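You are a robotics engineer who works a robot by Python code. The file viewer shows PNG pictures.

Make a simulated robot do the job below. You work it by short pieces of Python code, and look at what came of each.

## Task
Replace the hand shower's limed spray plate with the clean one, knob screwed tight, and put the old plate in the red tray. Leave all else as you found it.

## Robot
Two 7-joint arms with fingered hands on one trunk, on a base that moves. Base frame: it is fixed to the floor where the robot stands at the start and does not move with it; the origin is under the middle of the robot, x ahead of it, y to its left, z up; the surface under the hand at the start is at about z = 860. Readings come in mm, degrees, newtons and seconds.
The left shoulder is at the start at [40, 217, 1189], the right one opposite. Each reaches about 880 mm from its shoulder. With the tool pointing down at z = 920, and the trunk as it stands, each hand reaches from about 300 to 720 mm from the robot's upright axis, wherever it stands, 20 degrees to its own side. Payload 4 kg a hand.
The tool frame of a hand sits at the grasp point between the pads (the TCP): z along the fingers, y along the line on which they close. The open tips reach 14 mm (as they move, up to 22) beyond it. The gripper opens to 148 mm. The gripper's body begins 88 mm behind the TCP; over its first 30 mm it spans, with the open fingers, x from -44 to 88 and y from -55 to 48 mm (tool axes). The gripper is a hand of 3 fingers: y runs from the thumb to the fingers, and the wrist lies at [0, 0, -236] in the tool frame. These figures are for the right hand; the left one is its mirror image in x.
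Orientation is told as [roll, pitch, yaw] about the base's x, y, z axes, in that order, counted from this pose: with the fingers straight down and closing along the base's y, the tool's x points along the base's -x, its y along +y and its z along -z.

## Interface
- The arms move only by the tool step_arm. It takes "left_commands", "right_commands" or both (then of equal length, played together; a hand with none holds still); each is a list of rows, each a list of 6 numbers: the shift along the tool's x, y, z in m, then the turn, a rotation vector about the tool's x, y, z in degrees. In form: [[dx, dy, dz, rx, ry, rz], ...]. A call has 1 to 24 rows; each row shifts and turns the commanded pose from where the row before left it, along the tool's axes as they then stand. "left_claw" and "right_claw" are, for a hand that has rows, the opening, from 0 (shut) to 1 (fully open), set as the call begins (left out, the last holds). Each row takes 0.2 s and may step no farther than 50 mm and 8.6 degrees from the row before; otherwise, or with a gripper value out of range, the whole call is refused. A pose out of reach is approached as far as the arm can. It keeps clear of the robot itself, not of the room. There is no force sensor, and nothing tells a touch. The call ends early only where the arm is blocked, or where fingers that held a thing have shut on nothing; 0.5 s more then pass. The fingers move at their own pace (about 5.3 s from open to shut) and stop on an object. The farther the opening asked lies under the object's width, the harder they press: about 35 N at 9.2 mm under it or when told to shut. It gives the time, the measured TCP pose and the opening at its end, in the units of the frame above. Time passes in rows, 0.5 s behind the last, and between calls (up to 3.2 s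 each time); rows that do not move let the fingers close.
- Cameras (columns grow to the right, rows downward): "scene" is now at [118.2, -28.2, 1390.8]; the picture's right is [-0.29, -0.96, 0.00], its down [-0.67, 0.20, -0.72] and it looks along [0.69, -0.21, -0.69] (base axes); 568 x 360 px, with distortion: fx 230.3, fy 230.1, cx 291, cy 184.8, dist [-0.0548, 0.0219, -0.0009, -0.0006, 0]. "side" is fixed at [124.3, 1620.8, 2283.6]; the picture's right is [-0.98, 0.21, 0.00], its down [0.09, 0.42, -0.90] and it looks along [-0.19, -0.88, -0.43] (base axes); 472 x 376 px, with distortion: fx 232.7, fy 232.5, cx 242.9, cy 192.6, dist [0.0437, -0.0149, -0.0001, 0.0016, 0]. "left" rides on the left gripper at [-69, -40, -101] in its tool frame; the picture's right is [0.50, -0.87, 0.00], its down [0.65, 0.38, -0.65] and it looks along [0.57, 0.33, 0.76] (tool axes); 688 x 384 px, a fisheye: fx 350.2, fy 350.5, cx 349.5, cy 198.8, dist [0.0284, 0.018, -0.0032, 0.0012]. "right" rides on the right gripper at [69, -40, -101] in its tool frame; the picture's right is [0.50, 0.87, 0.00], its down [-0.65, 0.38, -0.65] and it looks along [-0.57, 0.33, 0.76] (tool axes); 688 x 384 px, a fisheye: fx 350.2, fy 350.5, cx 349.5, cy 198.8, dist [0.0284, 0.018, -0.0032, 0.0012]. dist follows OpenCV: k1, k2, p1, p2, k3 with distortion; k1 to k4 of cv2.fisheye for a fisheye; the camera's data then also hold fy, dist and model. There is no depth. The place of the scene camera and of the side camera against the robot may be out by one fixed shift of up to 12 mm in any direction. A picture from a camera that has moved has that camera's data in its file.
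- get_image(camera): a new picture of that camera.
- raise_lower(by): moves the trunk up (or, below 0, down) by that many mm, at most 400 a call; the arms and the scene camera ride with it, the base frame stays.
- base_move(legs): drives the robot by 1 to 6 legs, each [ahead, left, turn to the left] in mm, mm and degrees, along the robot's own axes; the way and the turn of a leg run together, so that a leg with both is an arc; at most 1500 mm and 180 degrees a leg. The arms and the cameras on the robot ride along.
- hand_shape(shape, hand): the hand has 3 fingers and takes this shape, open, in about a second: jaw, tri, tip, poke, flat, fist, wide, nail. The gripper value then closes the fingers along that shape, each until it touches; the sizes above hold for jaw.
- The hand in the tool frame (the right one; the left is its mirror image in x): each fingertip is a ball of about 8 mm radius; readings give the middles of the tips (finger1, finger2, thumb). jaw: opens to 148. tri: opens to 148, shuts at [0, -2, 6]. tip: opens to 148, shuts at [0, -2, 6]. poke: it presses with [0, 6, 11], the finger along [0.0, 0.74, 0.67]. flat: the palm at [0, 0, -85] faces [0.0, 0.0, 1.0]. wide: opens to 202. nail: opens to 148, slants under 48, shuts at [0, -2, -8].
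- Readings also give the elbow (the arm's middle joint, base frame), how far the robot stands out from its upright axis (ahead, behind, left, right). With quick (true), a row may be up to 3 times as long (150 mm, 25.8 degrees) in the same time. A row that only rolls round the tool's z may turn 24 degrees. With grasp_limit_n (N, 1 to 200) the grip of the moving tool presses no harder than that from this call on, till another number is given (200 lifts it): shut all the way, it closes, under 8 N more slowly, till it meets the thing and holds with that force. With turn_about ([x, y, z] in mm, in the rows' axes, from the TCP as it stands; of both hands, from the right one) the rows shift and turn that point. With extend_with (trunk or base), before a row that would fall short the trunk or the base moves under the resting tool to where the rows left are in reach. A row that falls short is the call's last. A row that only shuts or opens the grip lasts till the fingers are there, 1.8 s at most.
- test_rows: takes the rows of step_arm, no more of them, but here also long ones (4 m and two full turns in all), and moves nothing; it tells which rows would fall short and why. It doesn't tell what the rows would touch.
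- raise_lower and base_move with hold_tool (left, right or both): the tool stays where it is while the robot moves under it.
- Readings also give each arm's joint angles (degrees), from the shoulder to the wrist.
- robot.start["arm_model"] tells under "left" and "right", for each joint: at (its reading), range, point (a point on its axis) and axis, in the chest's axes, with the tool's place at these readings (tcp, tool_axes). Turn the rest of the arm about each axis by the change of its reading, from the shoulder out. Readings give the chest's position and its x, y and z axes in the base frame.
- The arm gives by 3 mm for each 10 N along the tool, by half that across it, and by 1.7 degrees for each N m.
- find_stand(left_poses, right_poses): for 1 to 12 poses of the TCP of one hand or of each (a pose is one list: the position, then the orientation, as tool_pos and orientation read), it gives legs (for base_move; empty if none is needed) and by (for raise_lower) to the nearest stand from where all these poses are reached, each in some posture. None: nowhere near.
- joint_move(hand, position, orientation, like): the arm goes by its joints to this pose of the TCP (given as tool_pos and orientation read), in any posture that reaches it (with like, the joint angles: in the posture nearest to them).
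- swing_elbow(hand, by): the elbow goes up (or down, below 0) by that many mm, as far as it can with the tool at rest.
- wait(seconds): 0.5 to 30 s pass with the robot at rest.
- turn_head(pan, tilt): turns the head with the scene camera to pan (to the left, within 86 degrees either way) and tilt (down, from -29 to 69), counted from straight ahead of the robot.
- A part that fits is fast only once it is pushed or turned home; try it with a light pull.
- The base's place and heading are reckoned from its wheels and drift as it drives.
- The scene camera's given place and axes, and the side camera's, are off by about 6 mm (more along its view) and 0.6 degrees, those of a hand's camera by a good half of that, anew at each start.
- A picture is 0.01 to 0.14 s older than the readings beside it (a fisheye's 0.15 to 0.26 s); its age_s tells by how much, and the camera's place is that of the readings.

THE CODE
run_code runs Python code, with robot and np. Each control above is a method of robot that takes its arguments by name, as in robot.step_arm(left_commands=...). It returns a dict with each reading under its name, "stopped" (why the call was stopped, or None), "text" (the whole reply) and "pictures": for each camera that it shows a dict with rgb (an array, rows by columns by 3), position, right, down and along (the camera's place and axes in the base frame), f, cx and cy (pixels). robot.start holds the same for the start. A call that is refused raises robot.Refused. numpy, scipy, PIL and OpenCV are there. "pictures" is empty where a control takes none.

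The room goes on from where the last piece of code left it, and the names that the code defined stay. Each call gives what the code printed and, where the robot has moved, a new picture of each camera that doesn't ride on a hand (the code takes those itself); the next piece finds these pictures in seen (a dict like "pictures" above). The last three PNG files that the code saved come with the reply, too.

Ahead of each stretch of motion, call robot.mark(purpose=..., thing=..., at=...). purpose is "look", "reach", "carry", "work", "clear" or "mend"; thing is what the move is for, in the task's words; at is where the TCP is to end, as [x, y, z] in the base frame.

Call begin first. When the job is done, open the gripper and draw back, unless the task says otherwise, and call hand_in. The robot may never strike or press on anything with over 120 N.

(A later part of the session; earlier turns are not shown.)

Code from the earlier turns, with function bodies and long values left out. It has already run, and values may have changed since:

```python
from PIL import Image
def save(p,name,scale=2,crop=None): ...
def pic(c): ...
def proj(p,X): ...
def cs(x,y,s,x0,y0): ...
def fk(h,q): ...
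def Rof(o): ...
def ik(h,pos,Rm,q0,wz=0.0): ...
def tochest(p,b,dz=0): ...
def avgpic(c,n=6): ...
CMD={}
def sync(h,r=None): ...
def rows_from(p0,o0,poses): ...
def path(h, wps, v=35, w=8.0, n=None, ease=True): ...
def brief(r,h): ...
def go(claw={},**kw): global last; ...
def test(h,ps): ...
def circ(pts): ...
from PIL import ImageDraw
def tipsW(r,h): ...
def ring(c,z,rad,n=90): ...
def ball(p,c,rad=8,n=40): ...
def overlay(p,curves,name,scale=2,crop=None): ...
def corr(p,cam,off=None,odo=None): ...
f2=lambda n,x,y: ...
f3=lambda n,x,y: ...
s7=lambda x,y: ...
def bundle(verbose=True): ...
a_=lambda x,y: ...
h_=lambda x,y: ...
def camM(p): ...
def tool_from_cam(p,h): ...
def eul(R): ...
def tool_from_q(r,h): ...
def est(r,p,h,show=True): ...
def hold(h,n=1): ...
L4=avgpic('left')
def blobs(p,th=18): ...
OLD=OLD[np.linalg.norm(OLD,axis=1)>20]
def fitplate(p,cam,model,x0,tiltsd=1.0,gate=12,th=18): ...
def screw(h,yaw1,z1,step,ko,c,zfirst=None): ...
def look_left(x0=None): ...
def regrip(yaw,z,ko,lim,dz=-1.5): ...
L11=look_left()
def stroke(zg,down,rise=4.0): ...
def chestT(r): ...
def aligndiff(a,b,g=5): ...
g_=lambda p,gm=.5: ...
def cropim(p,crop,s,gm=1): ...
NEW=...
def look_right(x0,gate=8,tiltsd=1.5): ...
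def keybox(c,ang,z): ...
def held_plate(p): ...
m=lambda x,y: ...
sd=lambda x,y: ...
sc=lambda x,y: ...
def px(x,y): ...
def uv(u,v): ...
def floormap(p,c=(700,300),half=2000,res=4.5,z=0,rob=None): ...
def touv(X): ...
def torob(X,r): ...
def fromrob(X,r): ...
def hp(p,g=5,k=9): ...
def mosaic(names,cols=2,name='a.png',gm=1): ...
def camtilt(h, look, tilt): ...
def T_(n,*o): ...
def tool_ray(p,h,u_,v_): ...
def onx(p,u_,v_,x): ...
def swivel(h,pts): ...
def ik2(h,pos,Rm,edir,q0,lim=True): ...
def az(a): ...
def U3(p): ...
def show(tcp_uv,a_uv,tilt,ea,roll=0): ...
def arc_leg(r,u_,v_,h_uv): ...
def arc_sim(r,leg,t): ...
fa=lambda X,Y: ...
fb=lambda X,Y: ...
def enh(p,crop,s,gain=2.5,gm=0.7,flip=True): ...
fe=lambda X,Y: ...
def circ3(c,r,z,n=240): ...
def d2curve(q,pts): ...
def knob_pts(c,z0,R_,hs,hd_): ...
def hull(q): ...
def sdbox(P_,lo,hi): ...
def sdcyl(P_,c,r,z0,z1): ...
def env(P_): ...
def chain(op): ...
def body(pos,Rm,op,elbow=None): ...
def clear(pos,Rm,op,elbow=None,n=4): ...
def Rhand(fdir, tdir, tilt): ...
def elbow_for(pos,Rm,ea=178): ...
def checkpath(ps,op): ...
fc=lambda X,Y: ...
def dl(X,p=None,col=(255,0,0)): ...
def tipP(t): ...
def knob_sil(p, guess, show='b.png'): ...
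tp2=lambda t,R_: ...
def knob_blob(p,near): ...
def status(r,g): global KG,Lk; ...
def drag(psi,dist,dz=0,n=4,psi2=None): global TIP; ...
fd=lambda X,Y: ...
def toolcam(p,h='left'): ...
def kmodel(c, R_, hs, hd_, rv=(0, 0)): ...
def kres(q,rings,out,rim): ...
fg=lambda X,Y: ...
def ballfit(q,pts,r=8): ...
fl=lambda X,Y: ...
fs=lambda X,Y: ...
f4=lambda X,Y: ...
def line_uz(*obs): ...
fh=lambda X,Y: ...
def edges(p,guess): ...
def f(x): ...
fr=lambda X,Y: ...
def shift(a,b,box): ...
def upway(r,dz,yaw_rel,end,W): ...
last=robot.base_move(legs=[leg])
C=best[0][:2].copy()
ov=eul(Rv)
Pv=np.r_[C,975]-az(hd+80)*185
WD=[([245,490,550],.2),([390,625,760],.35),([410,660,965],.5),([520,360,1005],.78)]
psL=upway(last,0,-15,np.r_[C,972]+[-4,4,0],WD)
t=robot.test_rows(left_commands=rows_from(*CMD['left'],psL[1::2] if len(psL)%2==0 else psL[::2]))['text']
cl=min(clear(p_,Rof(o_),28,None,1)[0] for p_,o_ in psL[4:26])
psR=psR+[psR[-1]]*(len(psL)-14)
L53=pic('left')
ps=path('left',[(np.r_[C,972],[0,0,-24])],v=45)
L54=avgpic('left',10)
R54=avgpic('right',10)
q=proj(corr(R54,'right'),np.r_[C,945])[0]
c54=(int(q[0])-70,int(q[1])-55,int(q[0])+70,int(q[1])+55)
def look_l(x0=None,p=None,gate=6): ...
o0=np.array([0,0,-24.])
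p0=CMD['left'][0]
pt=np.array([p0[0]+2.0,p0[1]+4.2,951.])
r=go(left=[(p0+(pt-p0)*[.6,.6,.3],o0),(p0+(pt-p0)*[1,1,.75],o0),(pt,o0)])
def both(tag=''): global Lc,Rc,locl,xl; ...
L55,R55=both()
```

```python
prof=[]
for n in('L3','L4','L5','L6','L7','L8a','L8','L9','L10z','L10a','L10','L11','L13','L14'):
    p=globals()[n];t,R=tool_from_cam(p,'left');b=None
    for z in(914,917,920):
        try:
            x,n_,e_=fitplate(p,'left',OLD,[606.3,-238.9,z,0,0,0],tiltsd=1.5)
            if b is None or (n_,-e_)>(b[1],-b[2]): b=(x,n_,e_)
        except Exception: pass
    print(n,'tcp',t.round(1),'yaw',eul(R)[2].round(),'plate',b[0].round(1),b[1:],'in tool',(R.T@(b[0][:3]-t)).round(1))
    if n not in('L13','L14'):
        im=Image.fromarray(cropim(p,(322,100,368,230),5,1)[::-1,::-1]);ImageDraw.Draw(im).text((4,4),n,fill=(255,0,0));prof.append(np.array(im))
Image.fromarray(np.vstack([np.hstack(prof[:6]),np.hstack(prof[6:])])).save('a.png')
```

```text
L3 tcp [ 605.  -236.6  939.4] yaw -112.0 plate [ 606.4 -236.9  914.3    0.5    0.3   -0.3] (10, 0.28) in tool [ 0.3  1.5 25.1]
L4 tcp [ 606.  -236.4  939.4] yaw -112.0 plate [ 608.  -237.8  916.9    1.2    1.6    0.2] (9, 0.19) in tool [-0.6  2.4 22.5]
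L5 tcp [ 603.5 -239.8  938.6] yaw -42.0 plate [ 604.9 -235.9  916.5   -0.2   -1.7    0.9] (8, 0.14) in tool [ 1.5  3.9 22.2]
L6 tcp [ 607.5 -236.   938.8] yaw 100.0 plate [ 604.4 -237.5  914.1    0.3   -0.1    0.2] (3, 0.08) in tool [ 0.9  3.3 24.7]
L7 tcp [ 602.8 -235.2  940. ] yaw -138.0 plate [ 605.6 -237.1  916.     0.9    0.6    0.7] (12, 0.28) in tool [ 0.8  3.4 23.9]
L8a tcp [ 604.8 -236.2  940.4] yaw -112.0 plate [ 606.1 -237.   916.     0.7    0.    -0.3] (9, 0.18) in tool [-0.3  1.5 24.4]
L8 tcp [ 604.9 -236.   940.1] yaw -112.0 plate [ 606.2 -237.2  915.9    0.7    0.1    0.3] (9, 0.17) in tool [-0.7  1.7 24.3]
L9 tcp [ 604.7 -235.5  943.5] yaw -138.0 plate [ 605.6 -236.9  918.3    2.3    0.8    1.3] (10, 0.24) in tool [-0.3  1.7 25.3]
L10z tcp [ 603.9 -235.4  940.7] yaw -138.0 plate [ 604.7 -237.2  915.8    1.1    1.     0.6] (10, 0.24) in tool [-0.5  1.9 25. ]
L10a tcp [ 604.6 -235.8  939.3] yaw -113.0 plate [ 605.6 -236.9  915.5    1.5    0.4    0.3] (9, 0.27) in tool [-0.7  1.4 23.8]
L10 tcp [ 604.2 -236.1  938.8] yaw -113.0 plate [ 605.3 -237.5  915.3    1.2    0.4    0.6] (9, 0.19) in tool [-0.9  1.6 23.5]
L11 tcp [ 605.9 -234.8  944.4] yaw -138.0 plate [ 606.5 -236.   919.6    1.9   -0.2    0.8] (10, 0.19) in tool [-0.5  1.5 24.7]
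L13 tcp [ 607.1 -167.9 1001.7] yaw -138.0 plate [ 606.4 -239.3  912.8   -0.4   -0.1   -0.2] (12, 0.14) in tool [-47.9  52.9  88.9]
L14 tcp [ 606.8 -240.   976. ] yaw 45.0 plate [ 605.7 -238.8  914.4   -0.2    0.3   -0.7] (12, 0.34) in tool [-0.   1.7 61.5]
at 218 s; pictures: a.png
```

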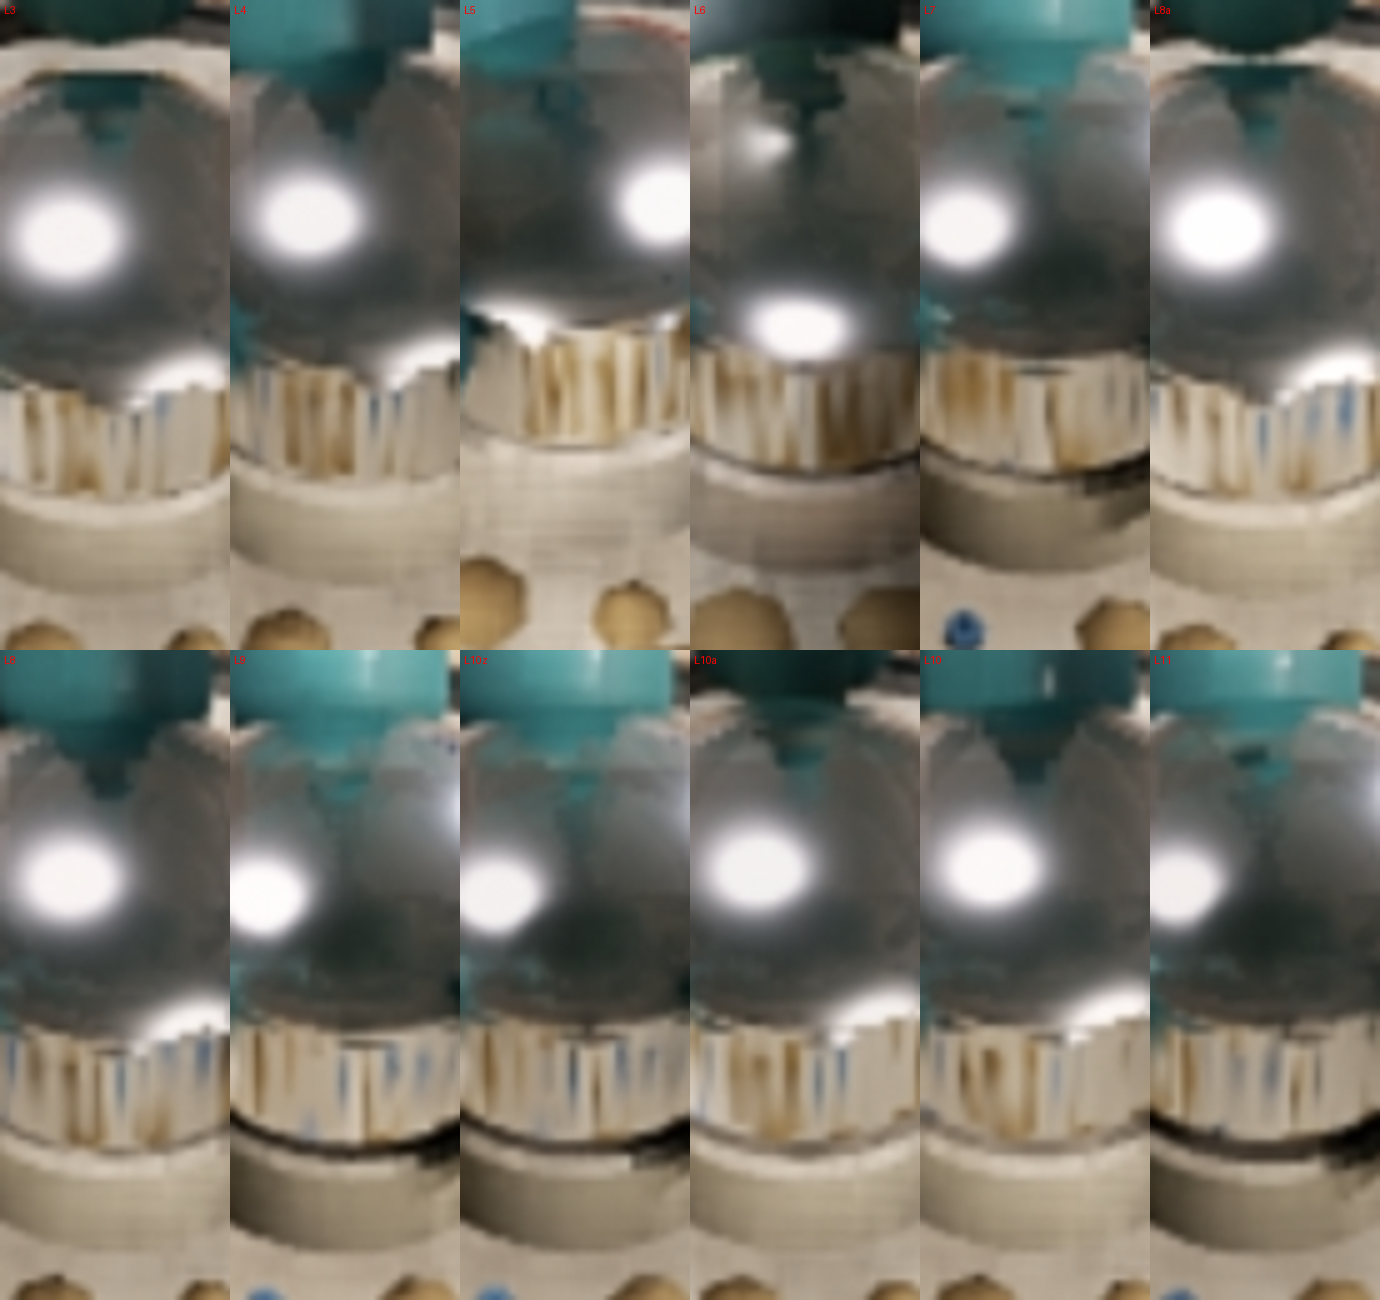

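```python
p0=CMD['left'][0];pt=p0+[0.2,-1.3,0]
r=go(left=[(pt+[0,0,-1.5],o0),(pt+[0,0,-4],o0),(pt+[0,0,-6],o0),(pt+[0,0,-7.5],o0)])
L56,R56=both()
BOX=dict(far=(320,222,376,300),thumb=(395,125,480,180),f150=(220,120,305,180),knob=(318,150,380,218))
for n,b in BOX.items(): print(n,shift(L55,L56,b))
```

```text
left t 219.1 pos [621.3, -219.1, 944.1] ori [0.3, 0.0, -24.0] open 27.7 | cmd [ 624.67 -216.76  943.5 ] [  0.   0. -24.] | stopped None
   tips [[-18.5, 10.4, 5.6], [17.0, 9.6, 5.7], [-0.3, -20.5, 5.0]] q [86.6, 5.1, -83.7, 61.8, 121.7, -114.7, 163.8] chest [37.3, -188.3, 1186.0]
   est [ 621.07 -218.41  943.9 ] [  0.31  -0.11 -24.01] | all [ 620.61 -218.06  944.12  621.3  -219.1   944.1   621.29 -218.05  943.48]
   plate [ 620.74 -218.68  914.18    0.14    0.3  -108.53] 25 0.57 in tool [-0.34 -0.66 29.94] world [ 621.23 -219.02  913.96]
far (array([0.04, 0.05]), 0.983)
thumb (array([0.62, 0.25]), 0.84)
f150 (array([-0.3 , -0.12]), 0.895)
knob (array([ 0.11, -0.47]), 0.914)
at 219 s; pictures: scene, side, a.png, b.png
```

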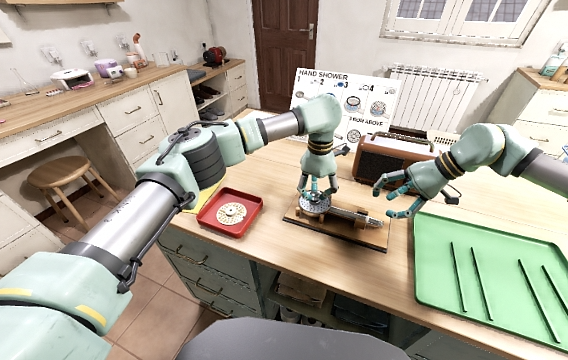

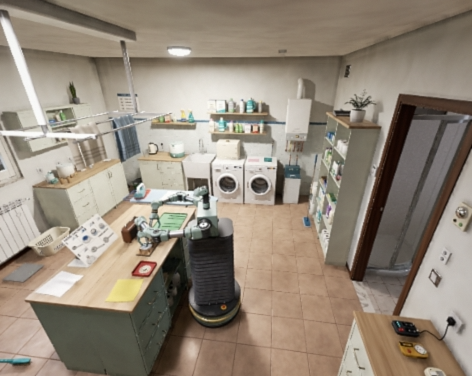

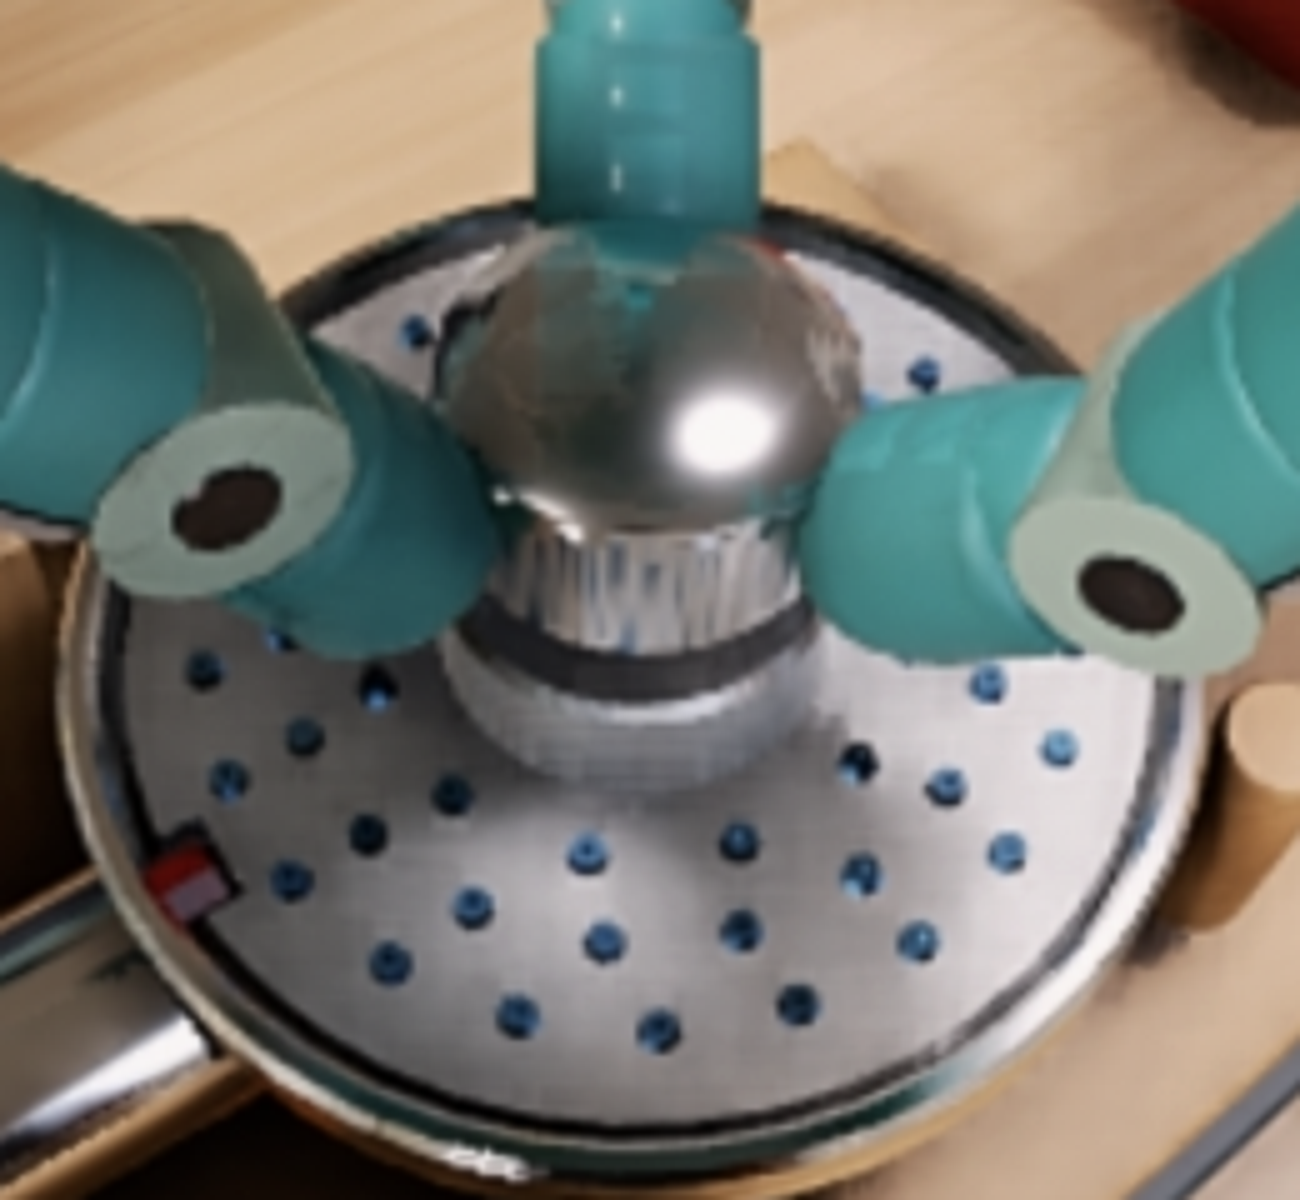

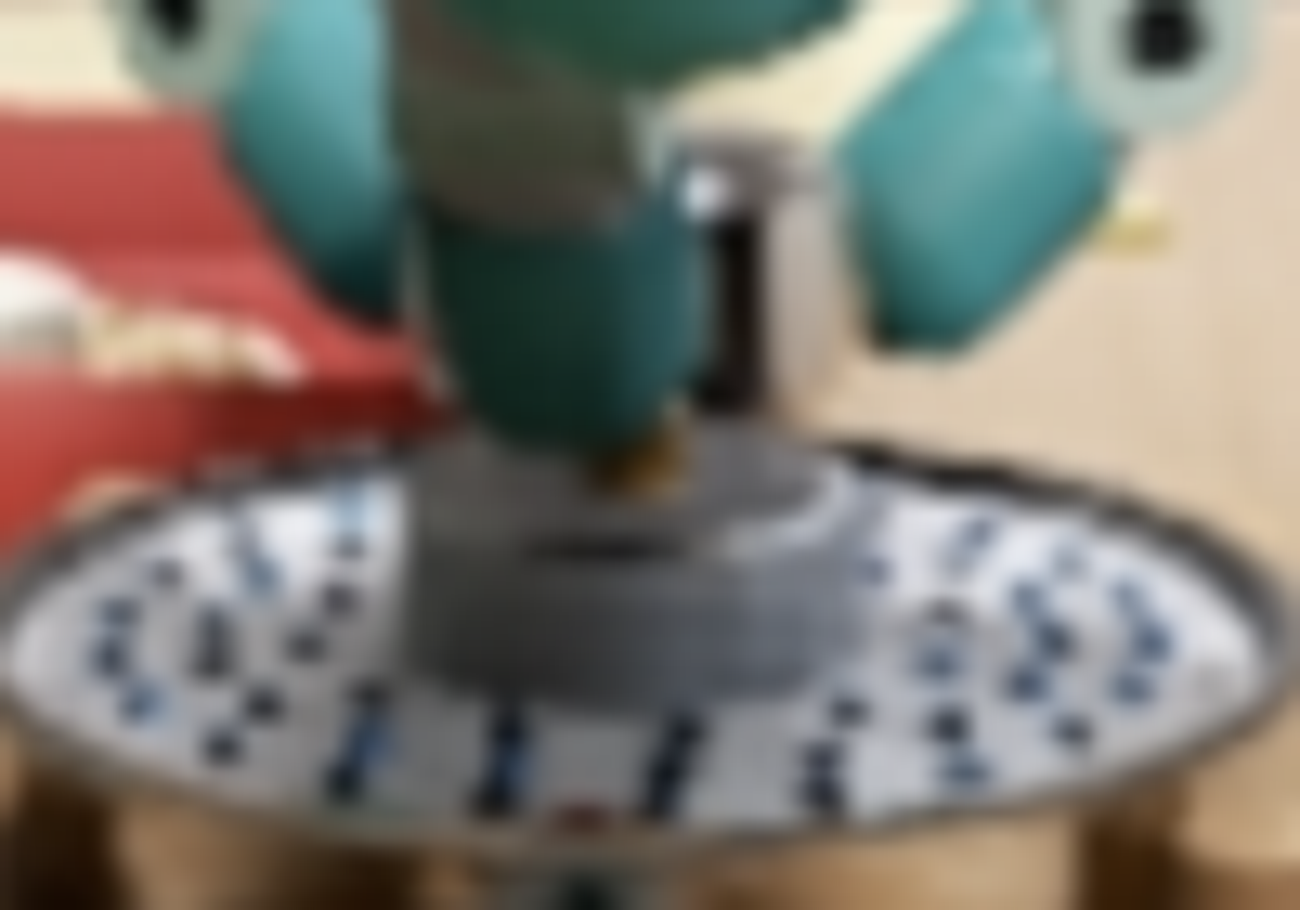

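```python
p0=CMD['left'][0]
r=go(left=[(p0+[0,-.2,-2],o0),(p0+[0,-.2,-3.8],o0)])
L57,R57=both()
for n,b in BOX.items(): print(n,shift(L56,L57,b))
print('right view fingers',shift(R56,R57,(312,200,335,226)),'plate',shift(R56,R57,(299,160,399,178)))
```

```text
left t 219.9 pos [622.5, -218.0, 942.0] ori [0.4, -0.1, -24.0] open 27.7 | cmd [ 624.67 -216.96  939.7 ] [  0.   0. -24.] | stopped None
   tips [[-18.5, 10.4, 5.6], [16.8, 10.6, 5.7], [-0.3, -20.5, 5.0]] q [86.4, 5.0, -83.8, 61.7, 121.2, -114.4, 163.6] chest [36.8, -188.1, 1186.0]
   est [ 621.73 -218.04  941.79] [  0.47  -0.22 -24.  ] | all [ 621.1  -218.06  941.97  622.5  -218.    942.    621.59 -218.07  941.4 ]
   plate [ 621.4  -218.24  914.66    0.57    0.47 -108.85] 25 0.41 in tool [-0.27 -0.27 27.31] world [ 622.06 -218.24  914.48]
far (array([-1.16,  0.46]), 0.967)
thumb (array([ 0.48, -0.05]), 0.967)
f150 (array([ 0.27, -0.34]), 0.96)
knob (array([-0.41,  1.02]), 0.912)
right view fingers (array([-0.19, -2.48]), 0.975) plate (array([-0.45,  0.34]), 0.971)
at 220 s; pictures: scene, side, a.png, b.png
```

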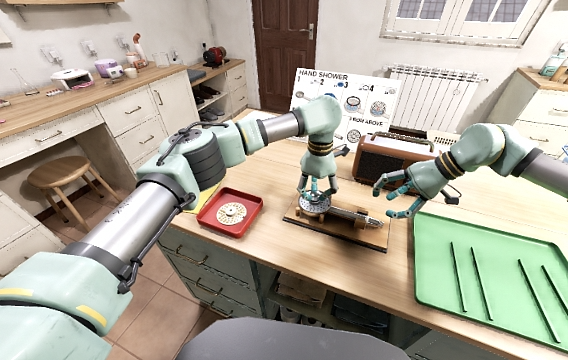

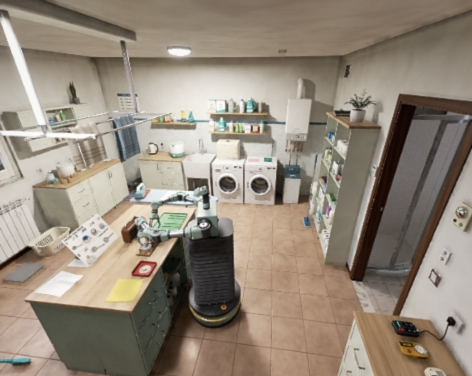

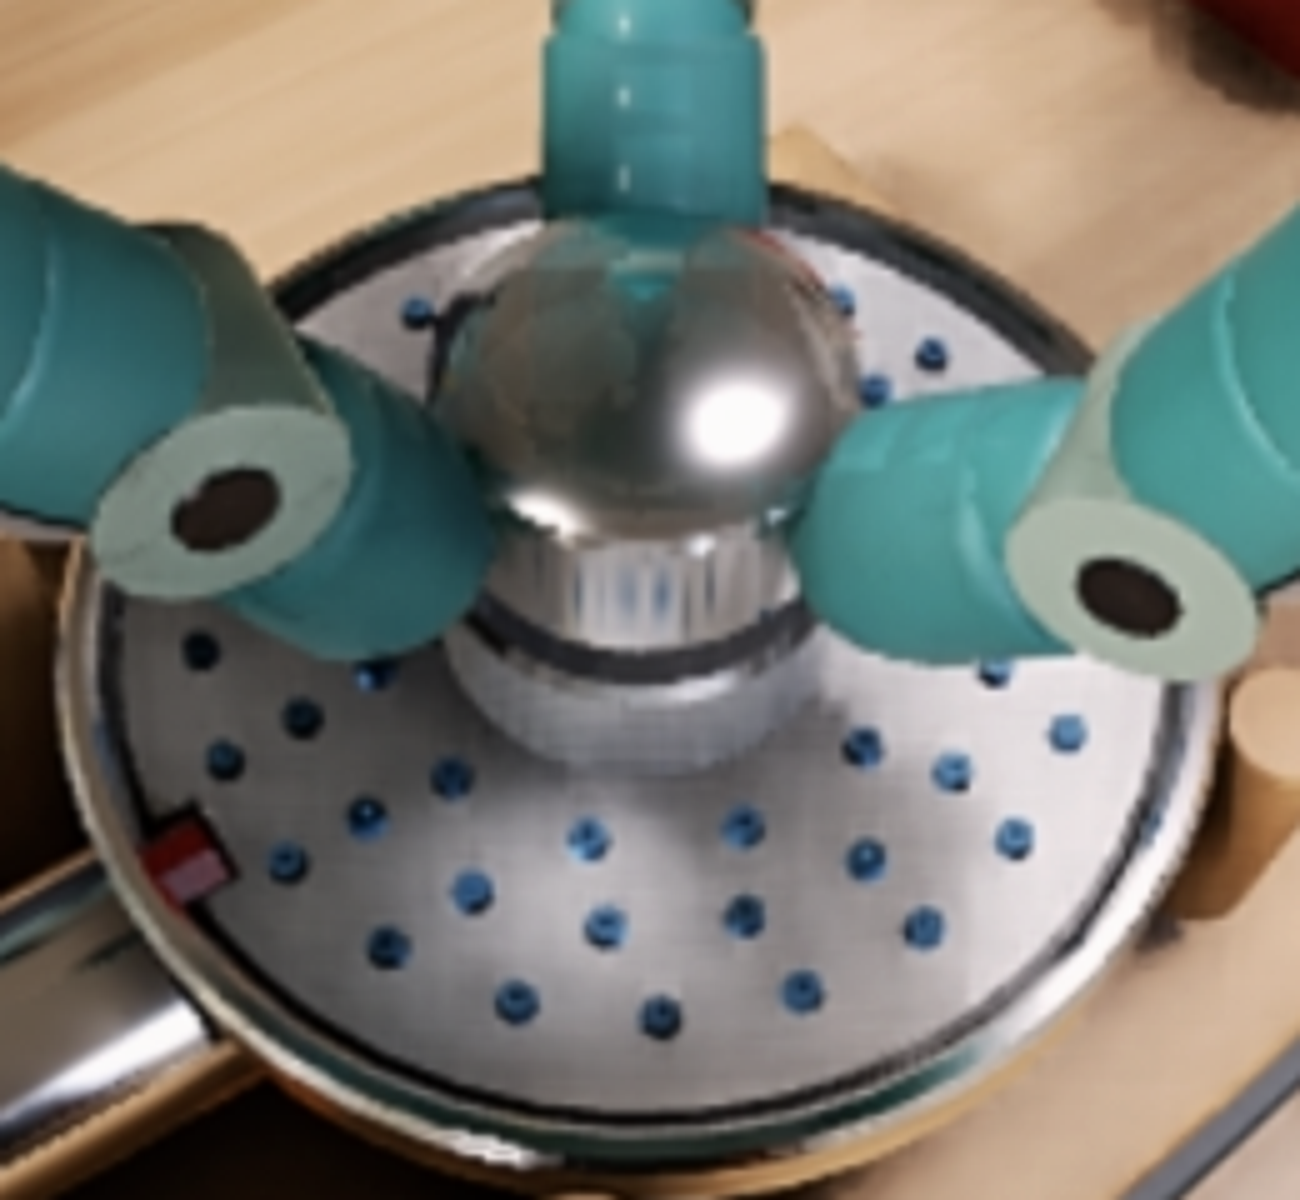

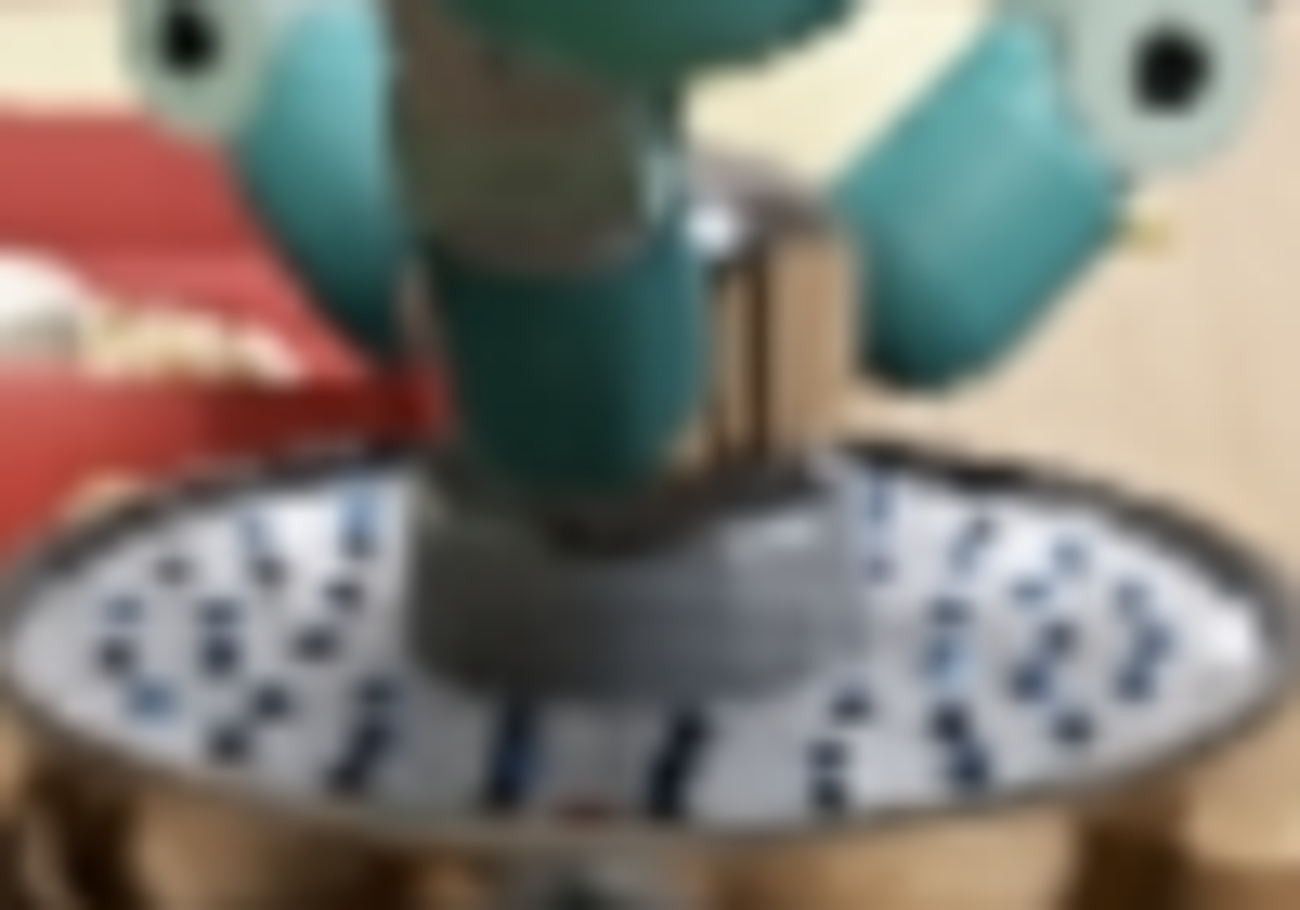

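```python
robot.mark(purpose='work',thing='knob',at=[622.,-218.3,938.])
C_cmd=CMD['left'][0][:2].copy();K0=np.zeros(3)
ps=screw('left',-352,938.9,21,K0,C_cmd);print(len(ps));test('left',ps)
r=go(left=ps)
L58,R58=both()
def strip(*ps_):
    Image.fromarray(np.hstack([cropim(p,(322,90,368,160),8,1)[::-1,::-1] for p in ps_])).save('c.png')
strip(L57,L58,L11,L4)
```

```text
17
every row is in reach
left fingertips at the last pose, as now bent (base frame): [[638.0, -206.0, 933.0], [603.0, -210.0, 934.0], [625.0, -239.0, 934.0]]
left t 224.0 pos [622.7, -217.7, 938.9] ori [0.1, -0.1, 8.1] open 27.8 | cmd [ 624.67 -216.96  938.9 ] [   0.    0. -352.] | stopped None
   tips [[-18.5, 10.4, 5.6], [17.7, 8.6, 4.9], [-0.3, -20.5, 5.0]] q [72.1, -0.7, -51.8, 61.6, 111.6, -145.8, -151.5] chest [37.0, -187.2, 1187.6]
   est [ 621.78 -217.13  941.07] [ 0.05 -0.19  8.  ] | all [ 620.86 -216.61  942.28  622.7  -217.7   938.9   621.78 -217.08  942.03]
numpy/_core/fromnumeric.py:3860: RuntimeWarning: Mean of empty slice.
  return _methods._mean(a, axis=axis, dtype=dtype,
numpy/_core/_methods.py:144: RuntimeWarning: invalid value encountered in scalar divide
  ret = ret.dtype.type(ret / rcount)
   plate [ 622.47 -219.66  913.5     0.      0.   -108.6 ] 0 nan in tool [-1.13 -3.3  28.78] world [ 623.45 -220.21  912.29]
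at 224 s; pictures: scene, side, a.png, b.png, c.png
```

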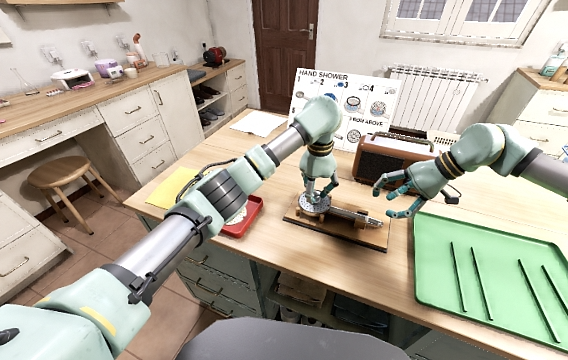

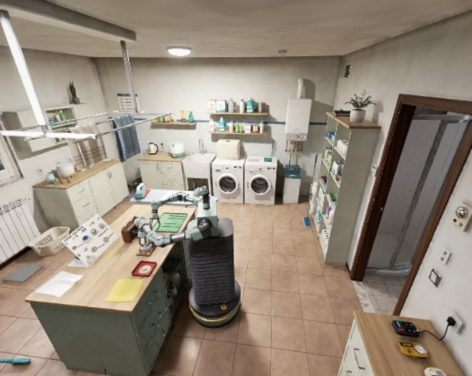

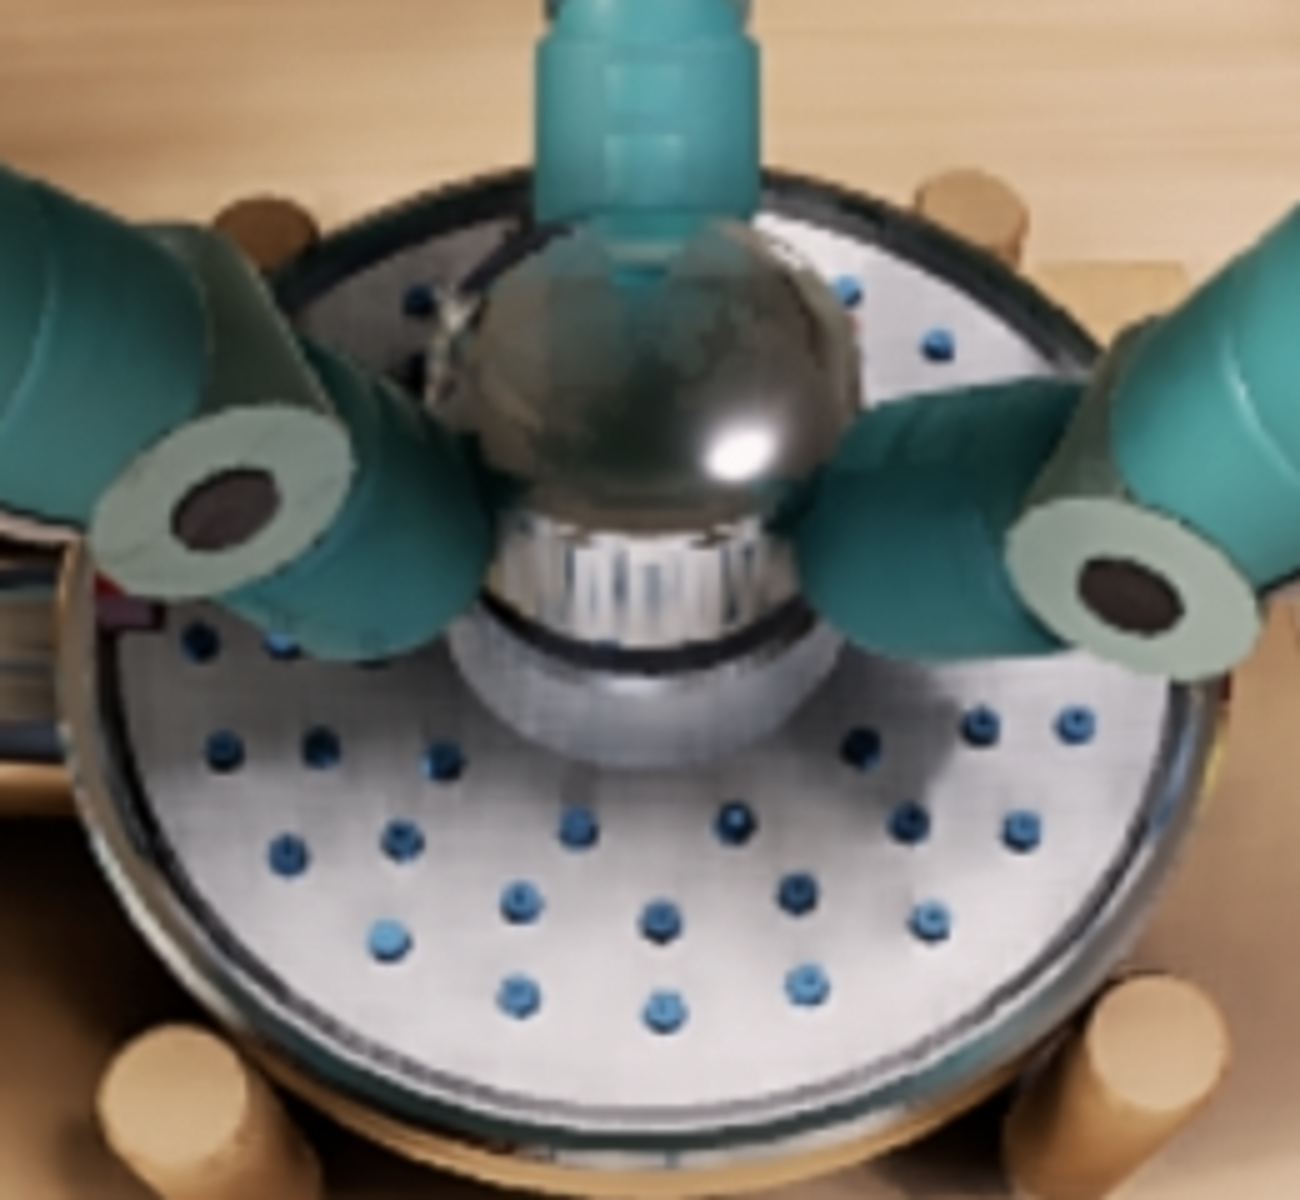

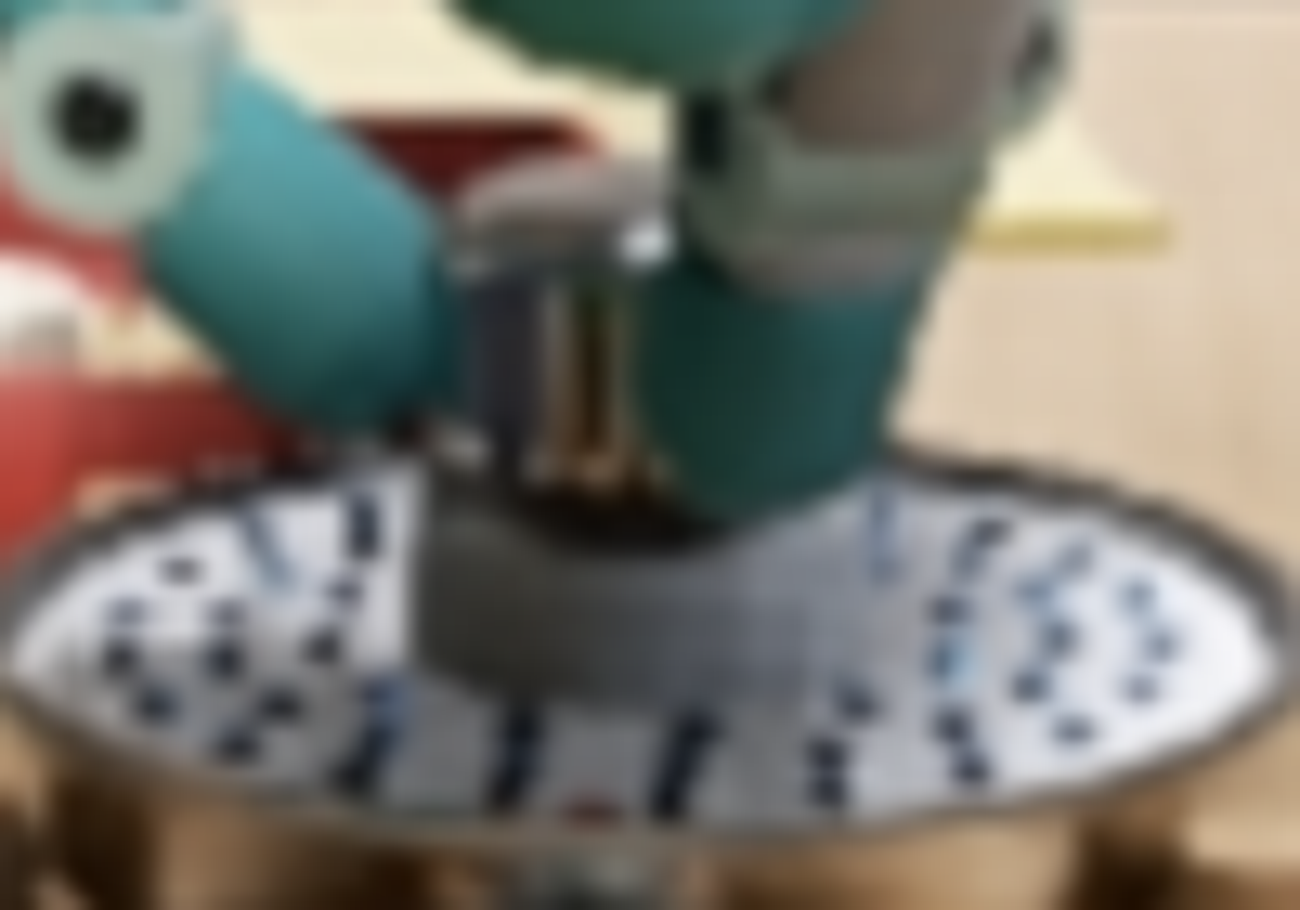

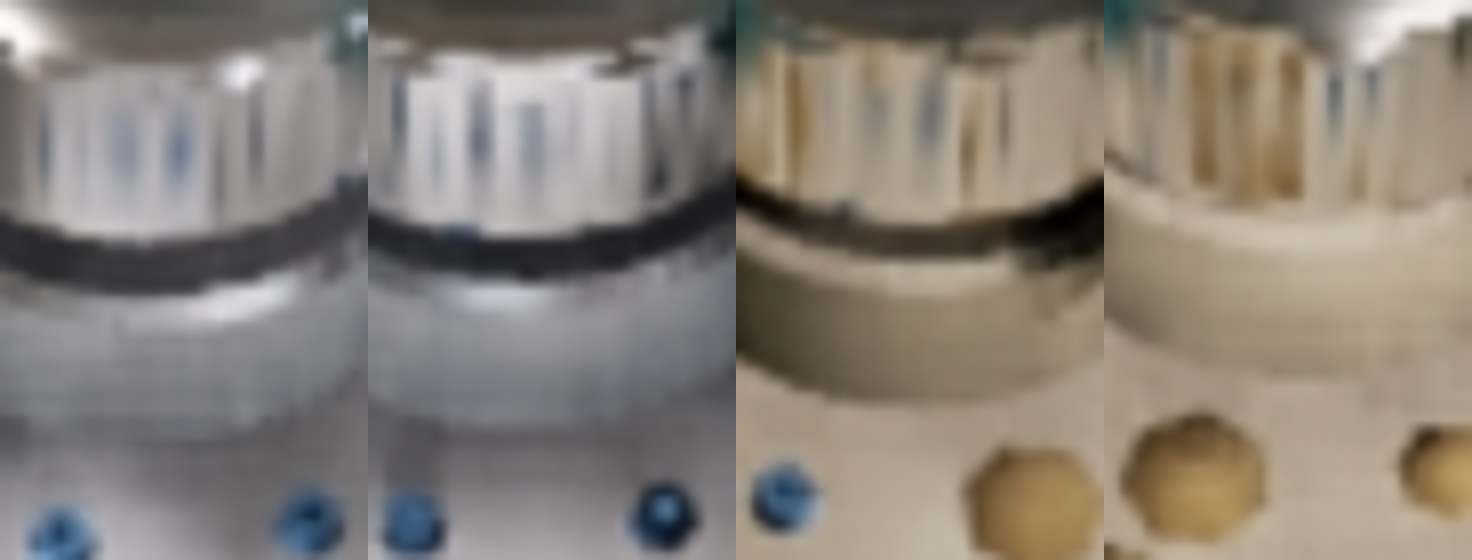

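```python
print(last['left_elbow'])
C=np.array([622.0,-218.0])
def look_l(x0=None,p=None,gate=6):
    p=p or avgpic('left',6);t,R=est(last,p,'left',False);tc,Rc=tool_from_cam(p,'left');b=None
    for dz in(-1.5,0,1.5):
        g=tc+Rc@[0,0,t[2]-914+dz]
        try: x,n,e_=fitplate(p,'left',NEW,[*g,0,0,-108.6],tiltsd=1.0,gate=gate,th=12)
        except Exception: continue
        if b is None or n>b[1]: b=(x,n,e_)
    x=b[0];loc=Rc.T@(x[:3]-tc);print('   tcp',t,'plate',x,b[1:],'in tool',loc,'world',t+R@loc)
    return p,x,loc
def back(yaw,z):
    p,o=CMD['left'];ps=[(p,o)]+screw('left',yaw,z,23.5,K0,C_cmd)
    return go(left=ps,claw={'left':0.29})
def turn(yaw,z,op=25,lim=10,step=22):
    ps=hold('left',3)+screw('left',yaw,z,step,K0,C_cmd)
    return go(left=ps,claw={'left':op/148},grasp_limit_n=lim)
r=back(-26,939.2);print(r['left_elbow'])
L59a,_,loc=look_l()
assert np.hypot(*loc[:2])<2.5
r=turn(-358,938.0);print(r['left_elbow'])
L59,R59=both();strip(L58,L59a,L59,L4)
```

```text
[435.7, -22.4, 1094.1]
left t 228.7 pos [621.4, -219.4, 939.9] ori [0.3, 0.0, -26.1] open 43.9 | cmd [ 624.67 -216.96  939.2 ] [  0.   0. -26.] | stopped None
   tips [[-26.4, 14.8, 5.4], [24.5, 13.7, 6.0], [0.1, -27.9, 5.8]] q [97.0, 4.1, -106.8, 62.1, 132.1, -94.6, 151.7] chest [37.4, -189.2, 1186.3]
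[449.8, 2.9, 1223.5]
   tcp [ 620.51 -219.52  939.34] plate [ 622.19 -218.71  915.43    0.41    0.47 -108.31] (28, 0.54) in tool [-1.46  1.41 24.6 ] world [ 622.52 -218.79  914.75]
left t 234.5 pos [622.8, -219.2, 938.9] ori [0.2, -0.1, 2.1] open 31.1 | cmd [ 624.67 -216.96  938.  ] [   0.    0. -358.] | stopped None
   tips [[-18.2, 10.2, 4.7], [17.2, 8.7, 4.8], [0.1, -21.1, 4.3]] q [71.6, -0.9, -51.7, 61.7, 111.0, -145.8, -157.4] chest [37.4, -189.1, 1186.4]
[434.1, -22.1, 1092.9]
   tcp [ 621.83 -218.77  937.75] plate [ 622.12 -217.46  915.1     0.37    0.15 -106.94] (22, 0.42) in tool [-0.28 -0.35 22.72] world [ 622.19 -219.01  915.03]
at 235 s; pictures: scene, side, a.png, b.png, c.png
```

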